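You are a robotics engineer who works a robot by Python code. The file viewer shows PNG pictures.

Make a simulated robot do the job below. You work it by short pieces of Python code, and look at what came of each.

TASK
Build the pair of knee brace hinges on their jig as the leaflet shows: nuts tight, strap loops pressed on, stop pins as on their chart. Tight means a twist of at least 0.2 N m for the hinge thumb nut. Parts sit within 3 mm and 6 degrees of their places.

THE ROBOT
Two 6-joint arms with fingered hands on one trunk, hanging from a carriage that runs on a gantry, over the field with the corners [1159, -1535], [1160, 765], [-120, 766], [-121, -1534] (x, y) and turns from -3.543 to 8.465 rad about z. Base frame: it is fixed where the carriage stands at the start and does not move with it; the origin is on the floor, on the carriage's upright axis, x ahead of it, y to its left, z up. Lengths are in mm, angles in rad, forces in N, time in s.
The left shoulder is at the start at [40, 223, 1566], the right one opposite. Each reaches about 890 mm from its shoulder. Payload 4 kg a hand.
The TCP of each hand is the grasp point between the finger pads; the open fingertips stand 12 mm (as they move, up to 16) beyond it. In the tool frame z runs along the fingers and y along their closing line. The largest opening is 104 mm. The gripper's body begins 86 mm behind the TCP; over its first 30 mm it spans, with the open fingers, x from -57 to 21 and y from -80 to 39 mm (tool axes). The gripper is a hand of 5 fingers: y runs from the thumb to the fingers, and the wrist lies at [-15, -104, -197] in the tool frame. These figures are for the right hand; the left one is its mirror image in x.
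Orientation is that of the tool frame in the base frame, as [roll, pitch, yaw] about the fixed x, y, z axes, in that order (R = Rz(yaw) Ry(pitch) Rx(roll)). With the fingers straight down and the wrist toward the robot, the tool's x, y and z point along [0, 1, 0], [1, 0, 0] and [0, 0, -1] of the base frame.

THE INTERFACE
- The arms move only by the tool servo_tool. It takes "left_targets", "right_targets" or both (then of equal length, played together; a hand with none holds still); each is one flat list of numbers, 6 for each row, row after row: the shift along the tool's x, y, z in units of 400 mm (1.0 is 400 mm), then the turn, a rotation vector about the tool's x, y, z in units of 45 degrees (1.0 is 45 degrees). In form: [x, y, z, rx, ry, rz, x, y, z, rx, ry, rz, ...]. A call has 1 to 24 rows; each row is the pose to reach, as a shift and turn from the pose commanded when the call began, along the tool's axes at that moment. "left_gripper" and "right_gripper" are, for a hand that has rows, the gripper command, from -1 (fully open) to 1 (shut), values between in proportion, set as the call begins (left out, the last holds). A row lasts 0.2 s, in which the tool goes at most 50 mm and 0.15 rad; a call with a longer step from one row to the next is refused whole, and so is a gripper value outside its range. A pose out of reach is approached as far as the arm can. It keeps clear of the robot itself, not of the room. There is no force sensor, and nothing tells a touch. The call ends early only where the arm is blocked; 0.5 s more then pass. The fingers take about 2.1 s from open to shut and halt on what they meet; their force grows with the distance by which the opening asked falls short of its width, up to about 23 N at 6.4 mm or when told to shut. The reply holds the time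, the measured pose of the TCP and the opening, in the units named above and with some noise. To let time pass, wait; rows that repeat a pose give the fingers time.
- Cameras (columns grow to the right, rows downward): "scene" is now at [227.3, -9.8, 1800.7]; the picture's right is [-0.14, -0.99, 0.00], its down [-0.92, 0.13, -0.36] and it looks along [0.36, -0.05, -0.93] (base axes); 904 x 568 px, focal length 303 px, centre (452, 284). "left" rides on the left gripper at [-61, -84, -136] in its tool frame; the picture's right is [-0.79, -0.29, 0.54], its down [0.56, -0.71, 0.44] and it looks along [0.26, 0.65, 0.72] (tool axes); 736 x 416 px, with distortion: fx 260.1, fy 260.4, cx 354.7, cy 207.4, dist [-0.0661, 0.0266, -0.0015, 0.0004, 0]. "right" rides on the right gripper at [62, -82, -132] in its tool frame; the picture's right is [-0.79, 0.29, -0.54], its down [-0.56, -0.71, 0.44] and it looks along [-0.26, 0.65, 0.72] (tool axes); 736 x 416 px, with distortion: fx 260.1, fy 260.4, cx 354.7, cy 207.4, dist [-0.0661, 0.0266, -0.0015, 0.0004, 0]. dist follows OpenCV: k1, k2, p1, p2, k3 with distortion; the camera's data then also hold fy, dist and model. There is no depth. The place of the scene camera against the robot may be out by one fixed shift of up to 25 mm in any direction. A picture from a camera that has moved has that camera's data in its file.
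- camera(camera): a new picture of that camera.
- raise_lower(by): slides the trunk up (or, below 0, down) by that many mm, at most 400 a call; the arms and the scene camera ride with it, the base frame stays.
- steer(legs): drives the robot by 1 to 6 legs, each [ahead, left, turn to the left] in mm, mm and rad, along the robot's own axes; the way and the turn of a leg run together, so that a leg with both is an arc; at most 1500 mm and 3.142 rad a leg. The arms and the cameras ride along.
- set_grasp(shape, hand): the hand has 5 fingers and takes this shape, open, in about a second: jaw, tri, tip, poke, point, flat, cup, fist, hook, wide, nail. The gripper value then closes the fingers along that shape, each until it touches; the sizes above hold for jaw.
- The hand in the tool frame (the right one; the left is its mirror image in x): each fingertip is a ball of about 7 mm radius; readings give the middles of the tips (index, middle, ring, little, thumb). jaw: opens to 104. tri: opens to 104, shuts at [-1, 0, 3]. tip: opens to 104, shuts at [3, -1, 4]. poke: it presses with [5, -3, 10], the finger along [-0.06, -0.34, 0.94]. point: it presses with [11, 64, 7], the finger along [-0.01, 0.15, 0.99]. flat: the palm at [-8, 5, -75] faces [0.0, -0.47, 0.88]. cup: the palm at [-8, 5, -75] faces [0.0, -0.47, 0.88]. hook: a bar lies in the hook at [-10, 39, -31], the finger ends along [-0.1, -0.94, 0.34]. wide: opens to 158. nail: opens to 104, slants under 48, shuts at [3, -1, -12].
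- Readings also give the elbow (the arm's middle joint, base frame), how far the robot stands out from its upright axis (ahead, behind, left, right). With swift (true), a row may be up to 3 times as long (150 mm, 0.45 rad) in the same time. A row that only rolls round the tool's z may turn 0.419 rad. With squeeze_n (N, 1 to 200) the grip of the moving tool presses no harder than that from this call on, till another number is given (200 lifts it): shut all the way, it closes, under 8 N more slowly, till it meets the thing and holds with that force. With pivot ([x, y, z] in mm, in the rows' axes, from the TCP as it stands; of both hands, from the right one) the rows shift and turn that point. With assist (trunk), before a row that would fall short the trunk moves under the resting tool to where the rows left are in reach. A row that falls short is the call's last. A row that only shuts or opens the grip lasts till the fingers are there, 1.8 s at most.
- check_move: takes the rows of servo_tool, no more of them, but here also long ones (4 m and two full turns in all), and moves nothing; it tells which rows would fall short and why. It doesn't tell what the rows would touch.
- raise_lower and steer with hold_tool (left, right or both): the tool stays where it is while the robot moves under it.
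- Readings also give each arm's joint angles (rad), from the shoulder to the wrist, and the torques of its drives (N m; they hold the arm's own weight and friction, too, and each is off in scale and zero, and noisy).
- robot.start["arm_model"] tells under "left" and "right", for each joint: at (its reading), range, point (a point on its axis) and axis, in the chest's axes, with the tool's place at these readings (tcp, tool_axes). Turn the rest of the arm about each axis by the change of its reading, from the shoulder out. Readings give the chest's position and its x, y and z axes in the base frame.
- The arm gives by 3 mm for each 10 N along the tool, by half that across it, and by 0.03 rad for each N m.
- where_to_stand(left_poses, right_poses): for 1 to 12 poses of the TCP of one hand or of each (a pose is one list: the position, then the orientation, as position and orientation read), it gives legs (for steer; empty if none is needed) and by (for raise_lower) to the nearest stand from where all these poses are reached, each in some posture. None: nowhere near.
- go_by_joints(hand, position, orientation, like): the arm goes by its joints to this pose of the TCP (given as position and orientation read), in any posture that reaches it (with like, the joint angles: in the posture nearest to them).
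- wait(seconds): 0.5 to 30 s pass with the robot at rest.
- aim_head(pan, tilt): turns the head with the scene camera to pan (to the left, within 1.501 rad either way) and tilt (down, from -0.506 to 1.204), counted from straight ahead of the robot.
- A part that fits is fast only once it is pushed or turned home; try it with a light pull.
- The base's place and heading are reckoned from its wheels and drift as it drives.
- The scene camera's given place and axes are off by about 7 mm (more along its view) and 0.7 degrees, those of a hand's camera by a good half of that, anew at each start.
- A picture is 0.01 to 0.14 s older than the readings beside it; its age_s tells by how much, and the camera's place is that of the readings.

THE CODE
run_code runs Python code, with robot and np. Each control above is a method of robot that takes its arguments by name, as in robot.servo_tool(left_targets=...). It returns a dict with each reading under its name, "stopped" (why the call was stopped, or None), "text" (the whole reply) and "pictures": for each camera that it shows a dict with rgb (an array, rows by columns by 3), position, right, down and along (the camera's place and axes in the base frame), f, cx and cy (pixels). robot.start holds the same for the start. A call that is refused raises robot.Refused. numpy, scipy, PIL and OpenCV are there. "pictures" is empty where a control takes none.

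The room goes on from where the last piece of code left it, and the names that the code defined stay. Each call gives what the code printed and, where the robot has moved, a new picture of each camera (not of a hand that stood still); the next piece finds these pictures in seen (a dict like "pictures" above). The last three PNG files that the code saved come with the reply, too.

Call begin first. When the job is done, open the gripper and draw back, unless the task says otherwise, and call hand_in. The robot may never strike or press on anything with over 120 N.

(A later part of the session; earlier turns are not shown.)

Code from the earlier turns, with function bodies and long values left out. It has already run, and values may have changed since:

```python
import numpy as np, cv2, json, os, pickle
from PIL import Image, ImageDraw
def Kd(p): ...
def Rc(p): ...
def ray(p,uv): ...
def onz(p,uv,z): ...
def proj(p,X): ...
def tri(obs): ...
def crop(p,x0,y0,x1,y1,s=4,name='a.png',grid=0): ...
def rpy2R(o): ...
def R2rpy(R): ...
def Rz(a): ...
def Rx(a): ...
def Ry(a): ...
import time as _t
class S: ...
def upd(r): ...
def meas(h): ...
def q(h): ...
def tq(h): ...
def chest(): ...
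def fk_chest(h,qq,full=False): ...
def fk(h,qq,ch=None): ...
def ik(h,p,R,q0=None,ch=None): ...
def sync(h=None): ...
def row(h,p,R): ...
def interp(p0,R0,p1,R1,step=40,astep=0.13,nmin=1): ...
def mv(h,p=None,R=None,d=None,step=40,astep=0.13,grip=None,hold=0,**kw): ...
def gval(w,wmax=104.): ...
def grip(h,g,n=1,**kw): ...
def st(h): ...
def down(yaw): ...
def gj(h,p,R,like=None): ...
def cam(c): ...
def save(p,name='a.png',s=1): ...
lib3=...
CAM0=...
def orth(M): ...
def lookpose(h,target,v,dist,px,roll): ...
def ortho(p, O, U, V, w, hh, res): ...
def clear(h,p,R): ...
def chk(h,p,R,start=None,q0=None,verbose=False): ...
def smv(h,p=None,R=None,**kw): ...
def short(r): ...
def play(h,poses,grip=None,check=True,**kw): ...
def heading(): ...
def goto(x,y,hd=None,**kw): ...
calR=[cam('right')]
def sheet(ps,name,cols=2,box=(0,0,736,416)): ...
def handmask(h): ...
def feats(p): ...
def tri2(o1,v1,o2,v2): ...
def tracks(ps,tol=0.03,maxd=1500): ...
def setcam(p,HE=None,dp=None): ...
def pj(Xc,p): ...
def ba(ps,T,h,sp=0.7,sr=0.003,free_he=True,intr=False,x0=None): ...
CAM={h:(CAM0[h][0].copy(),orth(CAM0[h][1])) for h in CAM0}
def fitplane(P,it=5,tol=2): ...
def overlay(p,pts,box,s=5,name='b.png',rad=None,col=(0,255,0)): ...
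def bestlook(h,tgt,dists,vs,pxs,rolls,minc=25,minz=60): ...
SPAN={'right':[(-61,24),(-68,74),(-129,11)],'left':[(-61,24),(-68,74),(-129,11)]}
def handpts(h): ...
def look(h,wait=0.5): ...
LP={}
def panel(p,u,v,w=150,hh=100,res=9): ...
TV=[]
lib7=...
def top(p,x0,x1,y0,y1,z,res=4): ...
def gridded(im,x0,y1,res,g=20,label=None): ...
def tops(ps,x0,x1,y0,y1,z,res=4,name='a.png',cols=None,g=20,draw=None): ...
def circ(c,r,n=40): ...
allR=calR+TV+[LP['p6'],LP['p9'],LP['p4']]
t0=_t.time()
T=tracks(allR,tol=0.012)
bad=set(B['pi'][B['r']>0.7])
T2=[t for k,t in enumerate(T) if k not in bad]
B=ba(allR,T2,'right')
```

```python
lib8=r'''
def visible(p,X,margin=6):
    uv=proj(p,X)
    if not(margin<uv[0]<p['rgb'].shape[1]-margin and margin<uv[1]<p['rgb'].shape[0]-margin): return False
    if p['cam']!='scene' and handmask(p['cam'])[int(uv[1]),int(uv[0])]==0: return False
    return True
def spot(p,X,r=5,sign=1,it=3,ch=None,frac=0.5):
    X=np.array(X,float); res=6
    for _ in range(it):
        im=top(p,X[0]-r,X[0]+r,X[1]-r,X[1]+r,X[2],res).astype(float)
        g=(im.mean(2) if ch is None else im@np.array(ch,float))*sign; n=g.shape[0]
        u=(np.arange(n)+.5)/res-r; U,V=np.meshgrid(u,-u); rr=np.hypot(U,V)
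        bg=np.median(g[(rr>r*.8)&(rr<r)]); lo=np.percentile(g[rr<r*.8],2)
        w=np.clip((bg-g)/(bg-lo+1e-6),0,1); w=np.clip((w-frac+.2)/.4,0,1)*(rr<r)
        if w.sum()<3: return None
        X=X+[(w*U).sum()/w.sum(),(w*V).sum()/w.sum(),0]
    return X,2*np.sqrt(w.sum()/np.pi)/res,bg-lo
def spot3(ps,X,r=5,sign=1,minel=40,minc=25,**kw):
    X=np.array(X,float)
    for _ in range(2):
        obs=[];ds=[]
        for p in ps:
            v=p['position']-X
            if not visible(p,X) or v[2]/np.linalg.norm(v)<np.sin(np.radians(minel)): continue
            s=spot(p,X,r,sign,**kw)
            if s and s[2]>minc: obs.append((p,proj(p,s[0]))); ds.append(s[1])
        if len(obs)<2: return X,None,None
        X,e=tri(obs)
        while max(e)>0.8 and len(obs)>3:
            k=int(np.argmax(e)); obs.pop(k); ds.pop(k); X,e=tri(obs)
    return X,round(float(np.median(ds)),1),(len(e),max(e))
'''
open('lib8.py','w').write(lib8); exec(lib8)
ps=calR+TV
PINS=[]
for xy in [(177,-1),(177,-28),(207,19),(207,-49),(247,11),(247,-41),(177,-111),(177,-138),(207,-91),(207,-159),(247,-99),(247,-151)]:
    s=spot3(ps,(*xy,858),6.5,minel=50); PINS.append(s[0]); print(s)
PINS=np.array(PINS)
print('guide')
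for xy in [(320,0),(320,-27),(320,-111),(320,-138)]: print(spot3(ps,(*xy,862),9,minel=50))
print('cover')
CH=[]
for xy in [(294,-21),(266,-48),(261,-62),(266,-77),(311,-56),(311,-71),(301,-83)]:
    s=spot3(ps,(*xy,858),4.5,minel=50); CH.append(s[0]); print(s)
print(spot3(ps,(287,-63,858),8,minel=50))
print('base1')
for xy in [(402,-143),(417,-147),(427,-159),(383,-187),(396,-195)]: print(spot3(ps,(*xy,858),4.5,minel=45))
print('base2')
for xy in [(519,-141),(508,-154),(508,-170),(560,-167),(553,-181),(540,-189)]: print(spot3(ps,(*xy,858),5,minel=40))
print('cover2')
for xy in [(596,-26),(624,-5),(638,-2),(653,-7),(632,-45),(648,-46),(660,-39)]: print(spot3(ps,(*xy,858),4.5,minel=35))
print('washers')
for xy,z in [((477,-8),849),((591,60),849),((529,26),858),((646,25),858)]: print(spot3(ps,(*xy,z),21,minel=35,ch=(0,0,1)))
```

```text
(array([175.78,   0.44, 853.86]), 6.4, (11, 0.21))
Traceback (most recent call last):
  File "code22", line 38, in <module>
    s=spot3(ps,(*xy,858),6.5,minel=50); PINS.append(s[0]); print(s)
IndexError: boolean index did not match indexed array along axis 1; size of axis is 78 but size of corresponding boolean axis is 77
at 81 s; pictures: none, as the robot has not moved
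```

```python
lib3=lib3.replace('int(w*res)','int(round(w*res))').replace('int(hh*res)','int(round(hh*res))'); open('lib3.py','w').write(lib3)
exec(lib3[lib3.index('def ortho'):])
PINS=[]
for xy in [(177,-1),(177,-28),(207,19),(207,-49),(247,11),(247,-41),(177,-111),(177,-138),(207,-91),(207,-159),(247,-99),(247,-151)]:
    s=spot3(ps,(*xy,856),6.5,minel=50); PINS.append(s[0]); print(s)
PINS=np.array(PINS)
print('guide')
for xy in [(320,0),(320,-27),(320,-111),(320,-138)]: print(spot3(ps,(*xy,860),9,minel=50))
print('cover')
CH=[]
for xy in [(293,-20),(265,-47),(261,-62),(265,-76),(311,-55),(310,-70),(301,-82)]:
    s=spot3(ps,(*xy,856),4.5,minel=50); CH.append(s[0]); print(s)
print(spot3(ps,(286,-62,856),8,minel=50))
print('base1')
for xy in [(402,-143),(417,-147),(427,-159),(383,-187),(396,-195)]: print(spot3(ps,(*xy,858),4.5,minel=45))
print('base2')
for xy in [(519,-141),(508,-154),(508,-170),(560,-167),(553,-181),(540,-189)]: print(spot3(ps,(*xy,858),5,minel=40))
print('cover2')
for xy in [(596,-26),(624,-5),(638,-2),(653,-7),(632,-45),(648,-46),(660,-39)]: print(spot3(ps,(*xy,858),4.5,minel=35))
print('washers')
for xy,z in [((477,-8),849),((591,60),849),((529,26),858),((646,25),858)]: print(spot3(ps,(*xy,z),21,minel=35,ch=(0,0,1)))
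```

```text
(array([175.78,   0.44, 853.86]), 6.4, (11, 0.21))
(array([175.78, -26.52, 853.85]), 6.4, (11, 0.22))
(array([206.34,  21.57, 853.87]), 6.4, (9, 0.14))
(array([206.35, -47.57, 853.81]), 6.4, (11, 0.19))
(array([247.03,  13.6 , 853.69]), 6.6, (11, 0.11))
(array([247.15, -39.44, 853.78]), 6.1, (11, 0.14))
(array([ 175.86, -111.3 ,  853.83]), 6.3, (9, 0.39))
(array([ 176.03, -138.28,  854.14]), 6.2, (8, 0.23))
(array([206.41, -90.19, 853.75]), 6.2, (11, 0.21))
(array([ 206.53, -159.34,  854.05]), 6.1, (8, 0.3))
(array([247.19, -98.28, 853.89]), 6.0, (11, 0.18))
(array([ 247.19, -151.18,  853.7 ]), 6.0, (11, 0.31))
guide
(array([320.4 ,   0.8 , 860.94]), 9.4, (11, 0.19))
(array([320.39, -26.36, 861.1 ]), 9.2, (9, 0.3))
(array([ 320.46, -111.04,  861.1 ]), 8.7, (10, 0.2))
(array([ 320.45, -138.2 ,  861.16]), 8.5, (8, 0.2))
cover
(array([295.03, -19.63, 855.91]), 5.5, (11, 0.21))
(array([266.33, -47.08, 856.09]), 4.9, (10, 0.2))
(array([261.61, -61.9 , 855.89]), 5.0, (11, 0.14))
(array([266.36, -76.83, 856.04]), 5.0, (11, 0.13))
(array([312.67, -55.14, 855.97]), 4.9, (10, 0.25))
(array([311.96, -70.8 , 855.97]), 5.0, (11, 0.14))
(array([302.51, -83.18, 856.03]), 5.0, (12, 0.12))
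(array([287.65, -62.02, 856.37]), 9.8, (11, 0.14))
base1
(array([ 403.18, -143.79,  858.15]), 5.2, (7, 0.2))
(array([ 418.3 , -147.76,  858.05]), 5.3, (6, 0.38))
(array([ 428.42, -159.63,  858.08]), 5.3, (6, 0.55))
(array([ 385.38, -187.36,  857.89]), 5.2, (5, 0.15))
(array([ 398.95, -195.06,  857.88]), 5.1, (6, 0.21))
base2
(array([ 520.57, -143.77,  868.1 ]), 5.2, (4, 0.37))
(array([ 506.59, -152.41,  855.28]), 6.4, (3, 3.2))
(array([ 509.95, -171.5 ,  866.54]), 5.2, (2, 0.11))
(array([ 559.67, -167.09,  855.82]), 5.2, (2, 0.09))
(array([ 553.52, -181.41,  855.64]), 5.2, (2, 0.13))
(array([ 540.49, -189.78,  857.9 ]), 4.9, (4, 0.22))
cover2
(array([595.58, -29.47, 862.43]), 4.9, (2, 0.12))
(array([624.81,  -3.26, 855.09]), 4.4, (2, 0.16))
(array([639.76,   0.17, 854.04]), 4.3, (2, 0.05))
(array([655.77,  -3.  , 851.59]), 4.6, (2, 0.25))
(array([629.79, -48.95, 865.53]), 4.5, (2, 0.09))
(array([648., -46., 858.]), None, None)
(array([660., -39., 858.]), None, None)
washers
(array([473.98,  -3.45, 848.1 ]), 32.5, (7, 0.44))
(array([592.75,  65.98, 848.47]), 32.7, (2, 0.04))
(array([528.28,  28.15, 846.5 ]), 18.2, (3, 0.47))
(array([646.,  25., 858.]), None, None)
at 81 s; pictures: none, as the robot has not moved
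```

```python
smv('right',[380,-150,1080],down(90))
upd(robot.set_grasp(shape='fist',hand='left')); SPAN['left']=[(-58,28),(-52,41),(-129,-12)]
calL=[look('left')]
poses=[([-230,-40,1100],down(90)),
       ([-200,20,1060],Rx(20)@down(70)),
       ([-170,40,1040],Rx(10)@down(50)),
       ([-200,-20,1000],down(80)),
       ([-250,-80,1000],Ry(20)@down(90)),
       ([-250,-160,1000],down(105)),
       ([-170,-150,990],Rx(-15)@down(65)),
       ([-130,-80,1000],down(40)),
       ([-100,-100,1040],Ry(-20)@down(45)),
       ([-80,-20,1040],Ry(-25)@Rx(10)@down(55)),
       ([-220,-150,1080],Ry(15)@down(110))]
for p,R in poses:
    print(p,np.round(clear('left',np.array(p),R)),end=' ')
    try:
        smv('left',p,R); calL.append(look('left')); st('left')
    except RuntimeError as e: print('skip',e)
sheet(calL,'a.png',3,(256,0,736,416))
```

```text
[-230, -40, 1100] [205. 242.] left t 86.0 p [-228.9  -36.5 1101.3] rpy [-179.85    0.06  179.91] err [1.1 3.5 1.3] [-0.15 -0.06 -0.09] w 0.4 q [-0.03 -0.06  0.    1.95 -0.04 -1.28 -0.02]
[-200, 20, 1060] [134. 181.] left t 87.6 p [-200.6   21.3 1059.5] rpy [161.06  -7.05 161.23] err [-0.6  1.3 -0.5] [0.16 0.29 0.1 ] w 0.4 q [-0.04 -0.02  0.    1.75  0.29 -0.76 -0.51]
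[-170, 40, 1040] [ 90. 172.] left t 89.2 p [-169.    41.6 1038.2] rpy [172.35  -6.65 140.37] err [ 1.   1.6 -1.8] [ 0.12  0.21 -0.05] w 0.4 q [ 0.16 -0.01  0.    1.56  0.44 -1.07 -0.83]
[-200, -20, 1000] [129. 142.] left t 91.1 p [-199.8  -19.4 1000. ] rpy [-179.97    0.06  169.88] err [0.2 0.6 0. ] [-0.04 -0.05 -0.12] w 0.4 q [ 0.   -0.07  0.    1.61  0.06 -0.97 -0.22]
[-250, -80, 1000] [184. 132.] left t 92.7 p [-248.8  -80.1 1000. ] rpy [179.98 -19.94 179.79] err [ 1.2 -0.1  0. ] [ 0.02 -0.06 -0.21] w 0.4 q [-0.18 -0.17  0.    1.65 -0.53 -0.83  0.02]
[-250, -160, 1000] [254. 142.] left t 94.5 p [-249.4 -159.3  999.9] rpy [ 179.91    0.   -164.78] err [ 0.6  0.7 -0.1] [0.09 0.02 0.22] w 0.4 q [-0.41 -0.08  0.    1.9  -0.26 -0.87  0.31]
[-170, -150, 990] [218. 116.] left t 96.7 p [-170.4 -148.7  990.5] rpy [-166.27    6.36  155.73] err [-0.4  1.3  0.5] [-0.1  -0.04 -0.03] w 0.4 q [-0.18 -0.1   0.    1.84  0.18 -1.33 -0.45]
[-130, -80, 1000] [163. 142.] left t 99.2 p [-127.7  -79.6  999. ] rpy [-179.79   -0.11  130.23] err [ 2.3  0.4 -1. ] [-0.05  0.23  0.23] w 0.4 q [-0.05 -0.1   0.    1.73  0.4  -1.28 -0.94]
[-100, -100, 1040] [199. 155.] left t 100.8 p [ -99.4 -102.  1038.5] rpy [165.53  13.98 133.27] err [ 0.6 -2.  -1.5] [ 0.04 -0.02  0.06] w 0.4 q [-0.14  0.02  0.    1.87  0.81 -1.23 -0.77]
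[-80, -20, 1040] [137. 147.] left t 102.4 p [ -79.5  -19.  1039.2] rpy [157.39  14.9  143.98] err [ 0.5  1.  -0.8] [-0.02 -0.07 -0.26] w 0.4 q [-0.04 -0.05  0.    1.69  0.8  -0.96 -0.73]
[-220, -150, 1080] [282. 210.] PATH NOT OK (8.2, np.float64(0.19), np.float64(0.0), array([-0.38, -0.4 ,  0.  ,  2.  , -0.74, -0.92,  0.22]))
skip path
at 102 s; pictures: scene, right, left, a.png
```

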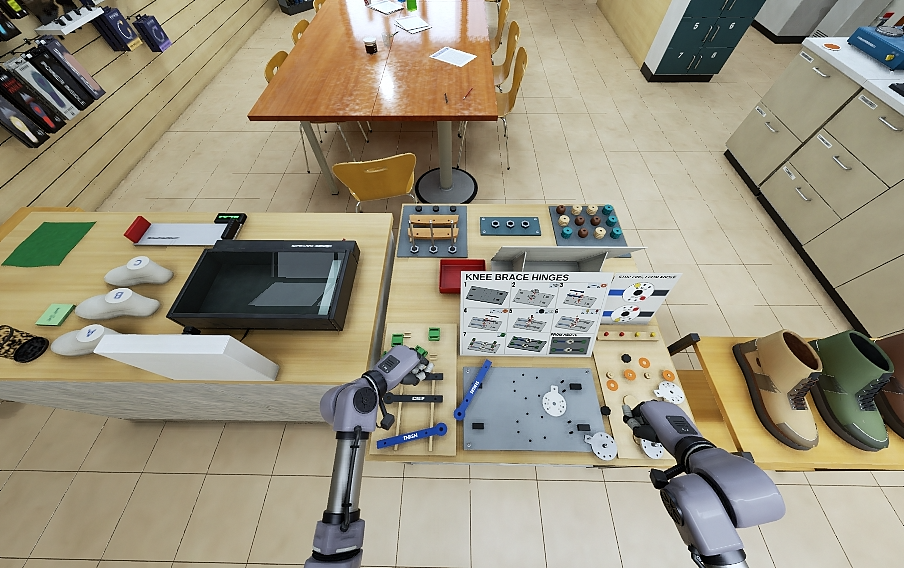

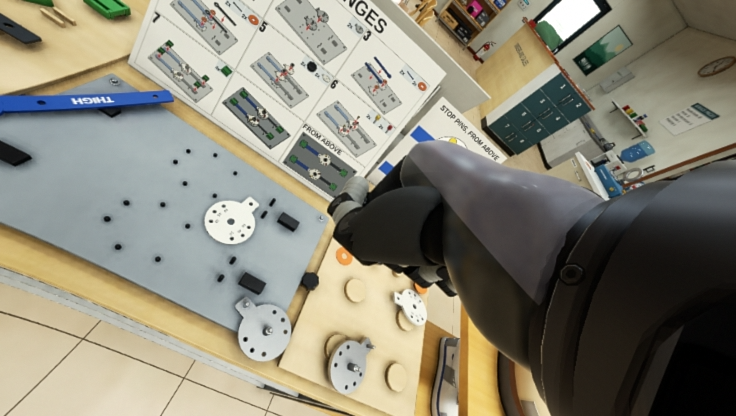

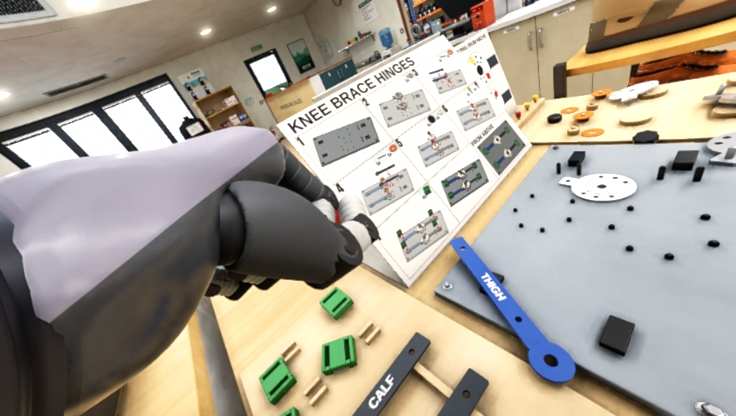

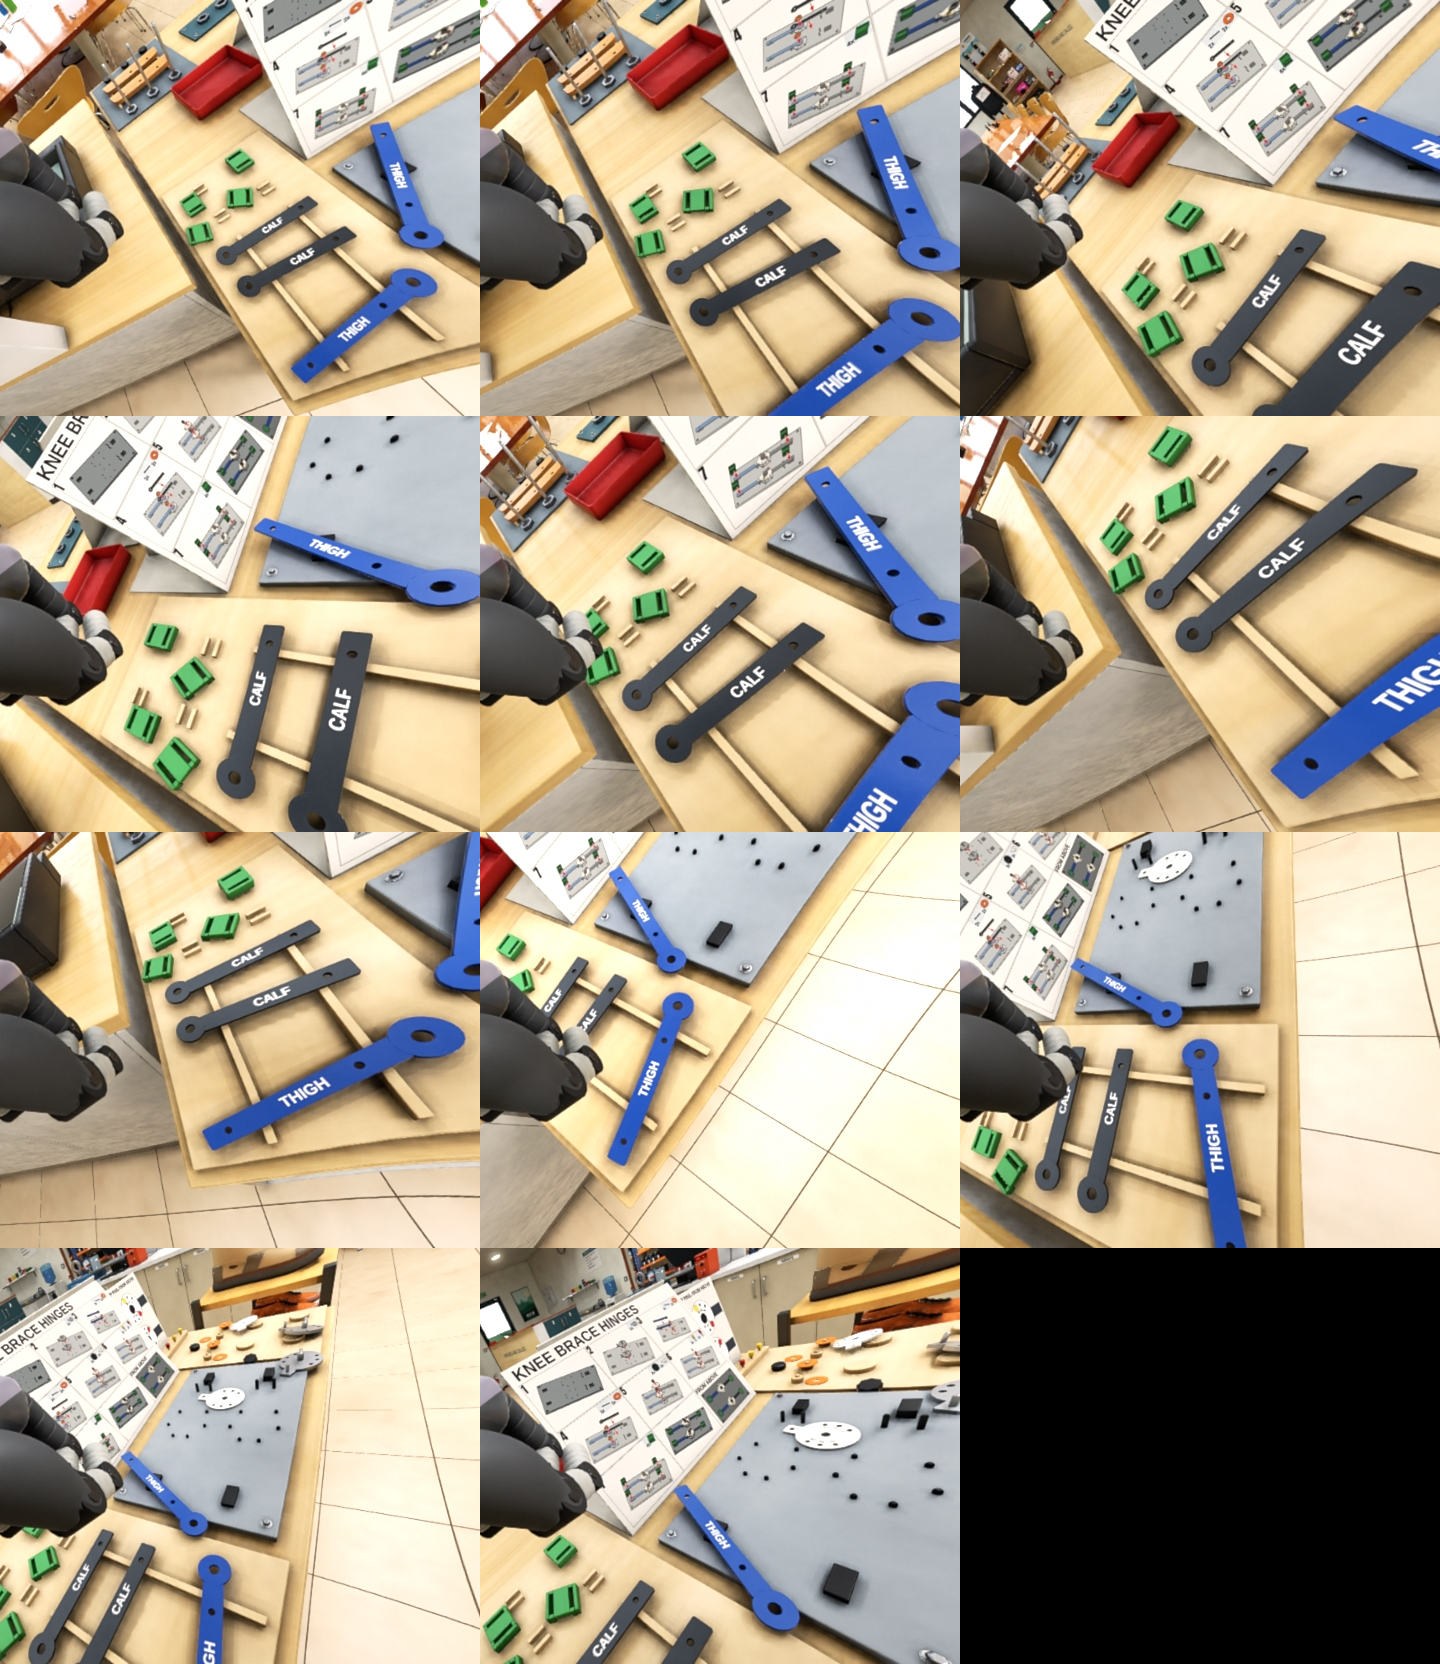

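```python
def handmask(h):
    m=np.full((416,736),255,np.uint8)
    if h=='right': poly=[(325,175),(405,130),(736,130),(736,416),(380,416),(285,375),(290,320),(325,250)]
    else: poly=[(0,160),(250,115),(300,135),(388,200),(388,290),(420,380),(380,416),(0,416)]
    cv2.fillPoly(m,[np.array(poly)],0); return m
t0=_t.time(); T=tracks(calL,tol=0.04); print(len(T),_t.time()-t0)
B=ba(calL,T,'left'); bad=set(B['pi'][B['r']>0.7]); T2=[t for k,t in enumerate(T) if k not in bad]
B=ba(calL,T2,'left'); print(len(T2),B['g'],np.median(B['r']),np.bincount(B['ci']),_t.time()-t0); print(np.c_[B['D'][:,:3],np.degrees(B['D'][:,3:])])
CAM['left']=B['he']; print(CAM['left'])
for p,d in zip(calL,B['D']): setcam(p,dp=d); p['dp']=d
MAPXL=B['X']; MAPTL=T2
for P_ in PINS[:8]: 
    s=spot3(calL,P_,7.5,minel=30); print(s,s[0]-P_)
tops([calL[4],calL[6]],-240,120,-220,180,858,2.2,'a.png')
```

```text
1118 39.512184858322144
843 [-1.28  0.09  5.99  1.04  1.44  1.5  -0.   -0.   -0.    0.  ] 0.1486396067995866 [269 300 349 423 244  73  71 190 508 306 458] 54.87461566925049
[[-0.37  0.69 -0.4   0.06  0.05  0.03]
 [ 0.05 -0.39  0.21  0.03  0.07  0.01]
 [ 0.33 -0.29  0.82 -0.12 -0.07 -0.1 ]
 [-0.56  0.07  1.36  0.03 -0.05 -0.01]
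 [ 0.03  0.18 -0.04  0.09  0.07  0.01]
 [ 0.28 -0.21 -0.98  0.02 -0.05 -0.01]
 [ 0.01  0.25  0.23 -0.05  0.04 -0.12]
 [ 0.69 -0.9  -0.9   0.05 -0.06  0.05]
 [-0.77 -0.33  0.31 -0.03  0.   -0.06]
 [ 0.09  1.32  0.22 -0.06  0.05 -0.03]
 [ 0.26 -0.34 -0.8  -0.13  0.05  0.16]]
(array([ -61.38,  -83.89, -129.43]), array([[-0.79,  0.56,  0.26],
       [-0.29, -0.71,  0.65],
       [ 0.54,  0.43,  0.72]]))
(array([175.17,  -0.1 , 851.93]), 7.3, (5, 0.04)) [-0.61 -0.54 -1.94]
(array([174.92, -27.29, 852.07]), 7.1, (5, 0.08)) [-0.85 -0.76 -1.77]
(array([205.95,  21.06, 851.99]), 7.2, (4, 0.07)) [-0.38 -0.5  -1.88]
(array([205.41, -48.52, 852.18]), 7.3, (4, 0.11)) [-0.94 -0.95 -1.64]
(array([246.67,  12.7 , 852.08]), 7.6, (4, 0.11)) [-0.37 -0.9  -1.61]
(array([245.54, -40.91, 852.98]), 7.3, (3, 0.1)) [-1.61 -1.47 -0.8 ]
(array([ 174.93, -112.38,  851.89]), 7.4, (4, 0.11)) [-0.93 -1.07 -1.94]
(array([ 174.67, -139.44,  852.02]), 7.6, (4, 0.19)) [-1.35 -1.17 -2.12]
at 102 s; pictures: a.png
```

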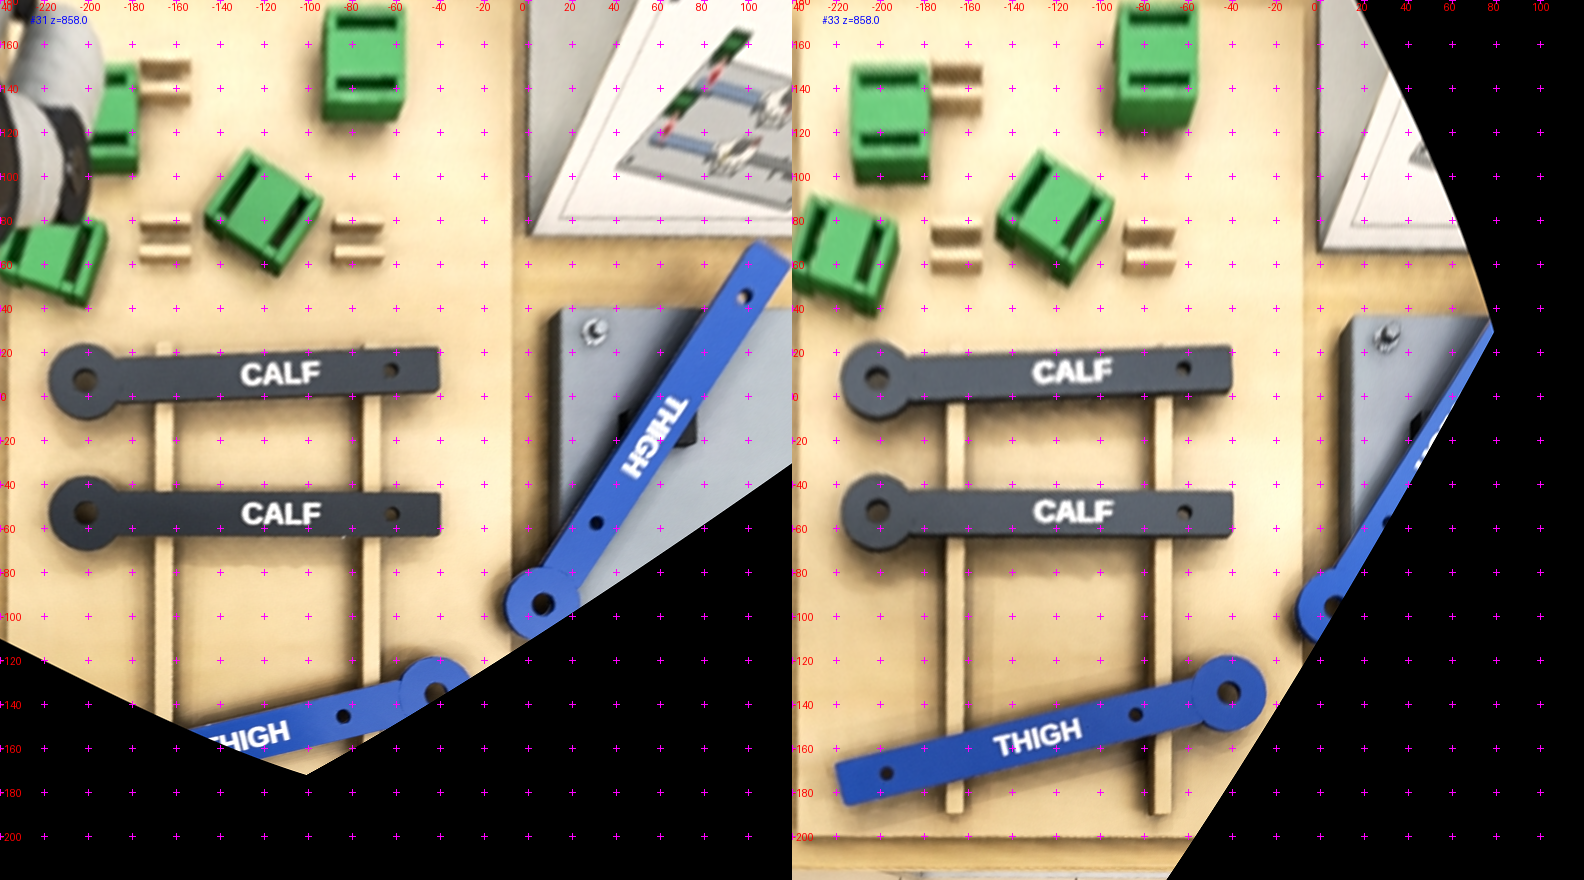

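```python
pickle.dump(dict(CAM=CAM),open('cam.pkl','wb'))
CAM0['left']=CAM['left']; CAM0['right']=CAM['right']
smv('left',[-200,-150,1050],down(60))
smv('right',[190,-150,1000],down(130))
p,R=lookpose('left',np.array([190,-150,1000.]),(1,0.15,-0.25),270,(540,200),0)
for roll in (-60,-40,-20,0,20,40,60):
    p,R=lookpose('left',np.array([190,-150,1000.]),(1,0.15,-0.25),270,(540,200),roll)
    print(roll,p,np.round(clear('left',p,R)),chk('left',p,R))
SH={}
shots=[]
for shape in ['nail','tip','tri']:
    upd(robot.set_grasp(shape=shape,hand='right')); SH[shape]=[]
    for w in (104,80,68,48,34,26,20,10,0):
        grip('right',gval(w)); tips=np.array(S.r['right_fingertips']); SH[shape].append((w,S.r['right_width'],tips))
        print(shape,w,S.r['right_width'],tips.tolist())
        if w in(68,34,10): shots.append(look('right'))
sheet(shots,'a.png',3,(230,130,530,416))
```

```text
-60 [  38.22 -206.47  939.47] [230.   3.] (0.0, np.float64(0.09), np.float64(0.25), array([-0.17, -0.15,  0.  ,  1.37,  0.9 , -1.17,  0.36]))
-40 [  31.69 -171.94  934.07] [205.   2.] (0.0, np.float64(0.12), np.float64(0.27), array([-0.11, -0.13,  0.  ,  1.31,  1.  , -1.06, -0.  ]))
-20 [  28.12 -137.19  940.66] [176.  22.] (0.0, np.float64(0.15), np.float64(0.3), array([-0.06, -0.1 ,  0.  ,  1.27,  1.13, -0.99, -0.37]))
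0 [  27.95 -106.4   958.43] [154.  39.] (0.0, np.float64(0.18), np.float64(0.31), array([-0.02, -0.09,  0.  ,  1.27,  1.27, -0.97, -0.74]))
20 [ 31.18 -83.29 985.26] [152.  63.] (0.0, np.float64(0.21), np.float64(0.33), array([-0.  , -0.08,  0.  ,  1.31,  1.39, -1.  , -1.09]))
40 [  37.45  -70.64 1017.89] [169. 101.] (0.0, np.float64(0.18), np.float64(0.33), array([-0.  , -0.07,  0.  ,  1.37,  1.49, -1.06, -1.41]))
60 [  45.98  -69.99 1052.4 ] [188. 147.] (0.0, np.float64(0.16), np.float64(0.33), array([-0.02, -0.08,  0.  ,  1.45,  1.55, -1.15, -1.71]))
nail 104 98.3 [[11.9, 56.9, 3.1], [-9.7, -3.1, -47.4], [-25.9, -7.4, -55.6], [-41.9, -10.1, -62.3], [-0.3, -59.4, 2.1]]
nail 80 83.4 [[9.4, 45.3, 4.8], [-10.2, -3.8, -46.7], [-25.9, -7.4, -55.6], [-42.1, -9.1, -61.6], [-0.1, -48.1, 3.5]]
nail 68 68.4 [[9.0, 38.5, 2.2], [-10.2, -3.8, -46.7], [-25.9, -7.4, -55.6], [-42.4, -9.1, -61.4], [0.3, -40.9, 1.1]]
nail 48 36.8 [[7.6, 22.7, -13.1], [-10.9, -3.7, -50.5], [-26.2, -6.7, -58.4], [-41.6, -10.1, -64.4], [1.2, -24.5, -12.9]]
nail 34 33.0 [[8.5, 23.3, -10.8], [-10.3, -4.0, -46.9], [-26.1, -6.8, -55.3], [-42.8, -10.6, -62.2], [0.4, -24.3, -12.5]]
nail 26 24.7 [[8.0, 18.2, -12.1], [-10.3, -4.0, -46.9], [-26.1, -6.8, -55.3], [-42.8, -10.6, -62.2], [1.0, -21.4, -14.0]]
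nail 20 19.6 [[6.9, 14.6, -11.6], [-9.5, -4.2, -48.7], [-26.0, -7.3, -55.9], [-42.8, -10.6, -62.2], [-0.3, -18.0, -12.9]]
nail 10 7.1 [[7.0, 9.4, -11.7], [-10.0, -4.4, -46.9], [-25.7, -7.2, -55.4], [-42.8, -10.6, -62.2], [0.9, -11.8, -12.1]]
nail 0 0.0 [[6.0, 3.1, -12.4], [-10.1, -4.2, -47.7], [-25.7, -6.6, -57.0], [-41.9, -9.8, -62.4], [0.9, -6.0, -14.5]]
tip 104 101.2 [[10.7, 58.2, 2.5], [-10.4, -3.6, -47.0], [-26.2, -7.2, -54.7], [-41.9, -10.2, -62.1], [-0.2, -59.6, 2.2]]
tip 80 82.9 [[10.4, 45.2, 5.0], [-10.4, -3.6, -47.0], [-26.2, -7.2, -54.7], [-41.9, -10.2, -62.1], [0.4, -48.2, 3.9]]
tip 68 71.6 [[9.4, 41.5, 5.0], [-10.4, -3.6, -47.0], [-26.2, -7.2, -54.7], [-41.9, -10.2, -62.1], [0.0, -42.3, 3.1]]
tip 48 46.0 [[8.4, 28.0, 4.5], [-10.4, -3.6, -47.0], [-26.2, -7.2, -54.7], [-41.9, -10.2, -62.1], [-0.4, -29.4, 3.3]]
tip 34 30.3 [[7.3, 22.0, 4.7], [-10.4, -3.6, -47.0], [-25.6, -7.3, -55.7], [-41.9, -10.2, -62.1], [0.5, -23.1, 3.7]]
tip 26 26.0 [[6.3, 19.4, 3.4], [-10.4, -3.6, -47.0], [-25.6, -7.3, -55.7], [-41.9, -10.2, -62.1], [-0.3, -21.0, 2.4]]
tip 20 21.6 [[6.9, 15.5, 4.1], [-10.4, -3.6, -47.0], [-25.0, -7.8, -54.7], [-41.9, -10.2, -62.1], [0.0, -17.8, 3.0]]
tip 10 11.2 [[5.8, 7.6, 2.5], [-10.1, -3.7, -48.7], [-26.8, -6.6, -56.6], [-41.9, -10.2, -62.1], [-0.2, -8.8, 1.4]]
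tip 0 0.1 [[6.1, 2.8, 3.8], [-10.1, -4.4, -47.1], [-26.1, -7.1, -54.6], [-41.9, -10.2, -62.1], [0.0, -8.0, 3.4]]
tri 104 102.3 [[11.6, 59.4, 2.4], [-10.0, 59.2, 3.4], [-26.1, -7.1, -54.6], [-41.9, -10.2, -62.1], [-1.1, -58.4, 1.5]]
tri 80 81.6 [[9.4, 46.9, 3.9], [-10.4, 45.8, 3.5], [-26.1, -7.1, -54.6], [-41.9, -10.2, -62.1], [0.2, -47.4, 2.6]]
tri 68 71.2 [[9.0, 41.4, 3.4], [-10.0, 40.4, 4.0], [-26.1, -7.1, -54.6], [-41.9, -10.1, -60.8], [0.4, -42.2, 4.1]]
tri 48 47.9 [[8.1, 30.4, 3.8], [-10.2, 30.8, 4.2], [-25.6, -6.2, -56.0], [-42.0, -9.7, -61.5], [0.0, -32.1, 3.6]]
tri 34 33.2 [[8.1, 23.7, 4.5], [-9.6, 23.1, 3.5], [-26.5, -6.5, -55.2], [-41.0, -9.3, -61.7], [0.3, -23.4, 3.1]]
tri 26 27.5 [[7.2, 18.2, 4.2], [-10.9, 19.9, 3.7], [-26.5, -6.5, -55.2], [-41.8, -10.1, -62.5], [0.0, -19.2, 2.7]]
tri 20 20.1 [[6.7, 11.7, 1.9], [-10.2, 13.2, 2.1], [-25.6, -6.7, -58.1], [-41.2, -10.0, -64.2], [0.7, -8.9, -0.5]]
tri 10 9.1 [[7.2, 12.2, 4.0], [-10.0, 12.6, 3.5], [-26.0, -6.6, -55.3], [-42.2, -10.4, -62.2], [0.5, -12.8, 2.4]]
tri 0 0.4 [[5.1, 3.4, 4.0], [-10.4, 2.1, 2.0], [-25.5, -6.7, -57.0], [-43.1, -9.5, -62.6], [0.3, -4.2, 1.5]]
at 143 s; pictures: scene, right, left, a.png
```

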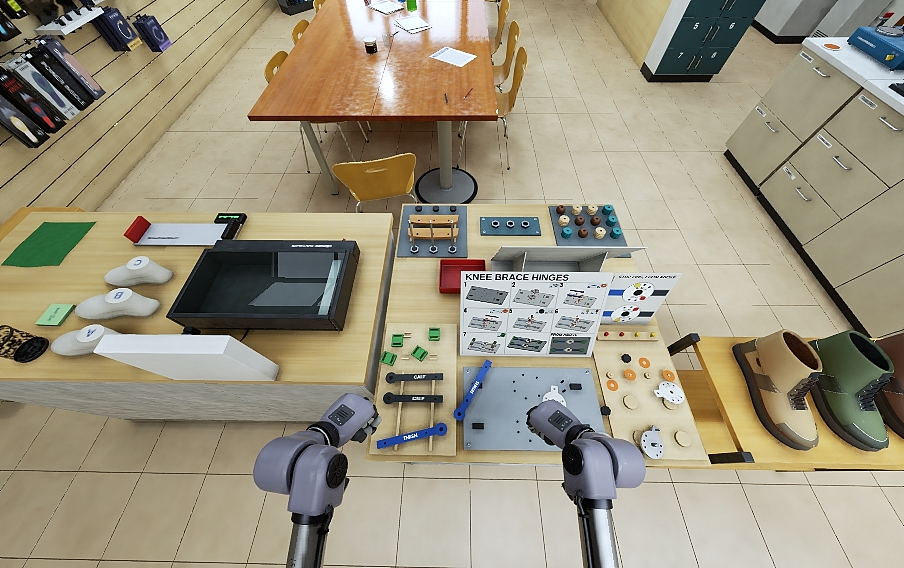

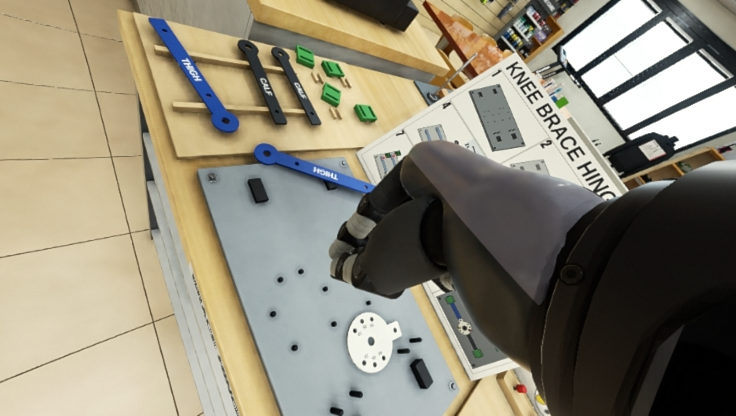

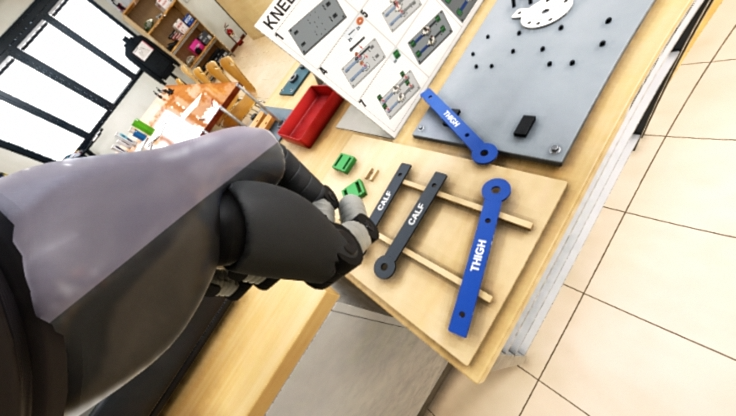

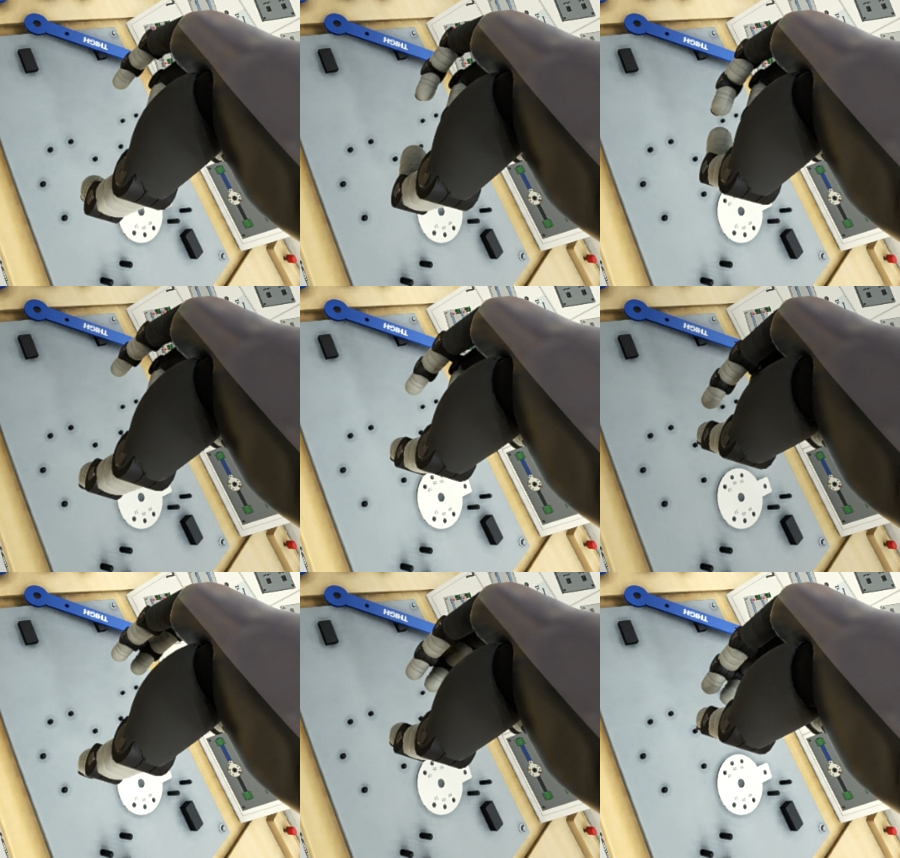

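```python
smv('right',[200,-130,1010],down(122))
tg=np.array([200,-130,1015.])
v=np.array([np.cos(np.radians(25)),np.sin(np.radians(25)),-0.05])
for roll in (0,20,40,60):
    p,R=lookpose('left',tg,v,235,(540,200),roll)
    Xl=p+handpts('left')@R.T; pr,Rr=S.cmd['right']; Xr=pr+handpts('right')@Rr.T
    print(roll,p,np.round(clear('left',p,R)),chk('left',p,R),Xl[:,0].max(),Xr[:,0].min())
```

```text
0 [ 67.61 -99.64 961.01] [157.  23.] (0.0, np.float64(0.29), np.float64(0.28), array([-0.06, -0.12,  0.  ,  1.09,  1.88, -0.81, -1.41])) 73.26749449002243 154.5279634740587
20 [ 62.63 -85.15 993.1 ] [171.  44.] (0.0, np.float64(0.26), np.float64(0.29), array([-0.07, -0.11,  0.  ,  1.17,  1.95, -0.87, -1.73])) 75.60394999947209 154.5279634740587
40 [  62.82  -81.38 1028.45] [196.  79.] (0.0, np.float64(0.24), np.float64(0.29), array([-0.11, -0.11,  0.  ,  1.28,  1.97, -0.95, -2.02])) 82.8386890135042 154.5279634740587
60 [  68.17  -88.79 1062.81] [216. 101.] (0.0, np.float64(0.22), np.float64(0.28), array([-0.15, -0.12,  0.  ,  1.4 ,  1.95, -1.05, -2.28])) 94.09909523365027 154.5279634740587
at 144 s; pictures: scene, right
```

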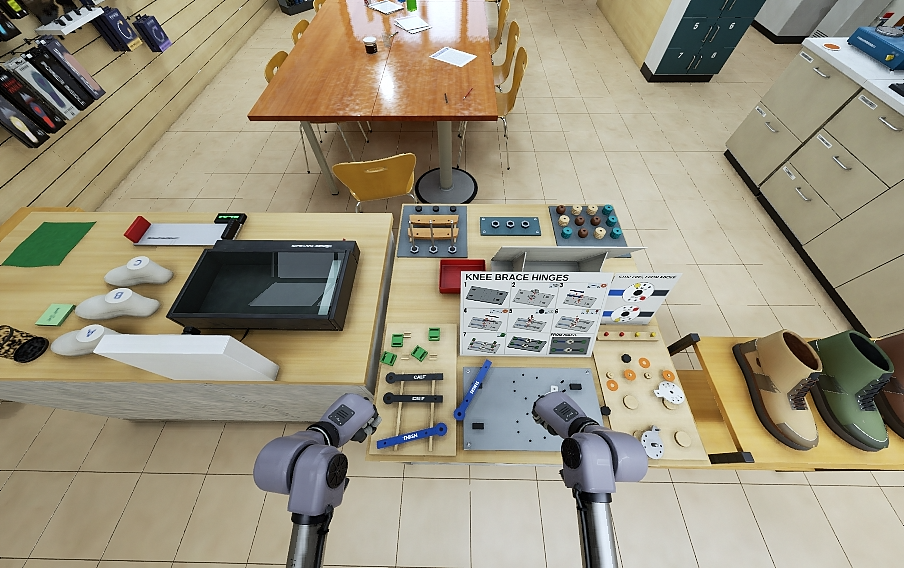

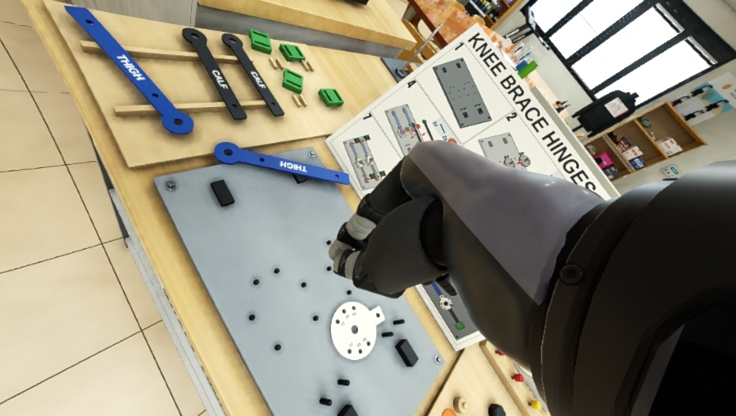

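```python
p,R=lookpose('left',tg,v,235,(540,200),30)
smv('left',p,R)
def profile(pl,h,tcp,tips=None,w=110,hh=70,res=5,x=3):
    t,R=tcp
    im=ortho(pl,t+R@np.array([x,w/2,-hh+20]),-R[:,1],R[:,2],w,hh,res); c=Image.fromarray(im); d=ImageDraw.Draw(c)
    for y in range(-50,51,10):
        for z in range(-40,20,10):
            X=(w/2-y)*res; Y=(z+hh-20)*res; d.line([(X-2,Y),(X+2,Y)],fill=(255,0,255)); d.line([(X,Y-2),(X,Y+2)],fill=(255,0,255))
            if y==50: d.text((X+3,Y-5),str(z),fill=(255,0,0))
    if tips is not None:
        for k in (0,4):
            X=(w/2-tips[k][1])*res; Y=(tips[k][2]+hh-20)*res; d.ellipse([X-7*res,Y-7*res,X+7*res,Y+7*res],outline=(0,255,0))
    return np.array(c)
ims=[]
for shape in ['nail','tip']:
    upd(robot.set_grasp(shape=shape,hand='right'))
    for w in (70,42,30,10):
        grip('right',gval(w)); upd(robot.wait(seconds=0.7)); pl=look('left'); tips=np.array(S.r['right_fingertips'])
        print(shape,w,S.r['right_width'],tips[[0,4]].tolist())
        ims.append(profile(pl,'right',meas('right'),tips,res=6))
Image.fromarray(np.vstack([np.hstack([ims[i],ims[i+4]]) for i in range(4)])).save('a.png')
```

```text
nail 70 70.1 [[9.0, 40.9, 2.3], [-0.4, -43.3, 2.0]]
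nail 42 40.3 [[7.8, 27.0, -12.3], [0.1, -28.5, -12.7]]
nail 30 29.5 [[8.3, 20.9, -12.0], [1.8, -23.1, -12.9]]
nail 10 9.6 [[7.1, 11.2, -12.1], [0.3, -13.5, -13.9]]
tip 70 71.2 [[8.0, 41.1, 4.7], [0.5, -43.3, 3.4]]
tip 42 42.4 [[7.8, 26.6, 4.2], [0.3, -28.7, 2.5]]
tip 30 28.1 [[6.1, 21.4, 5.4], [-0.4, -23.5, 3.8]]
tip 10 11.3 [[4.8, 11.5, 4.1], [0.3, -13.8, 3.4]]
at 169 s; pictures: scene, right, left, a.png
```

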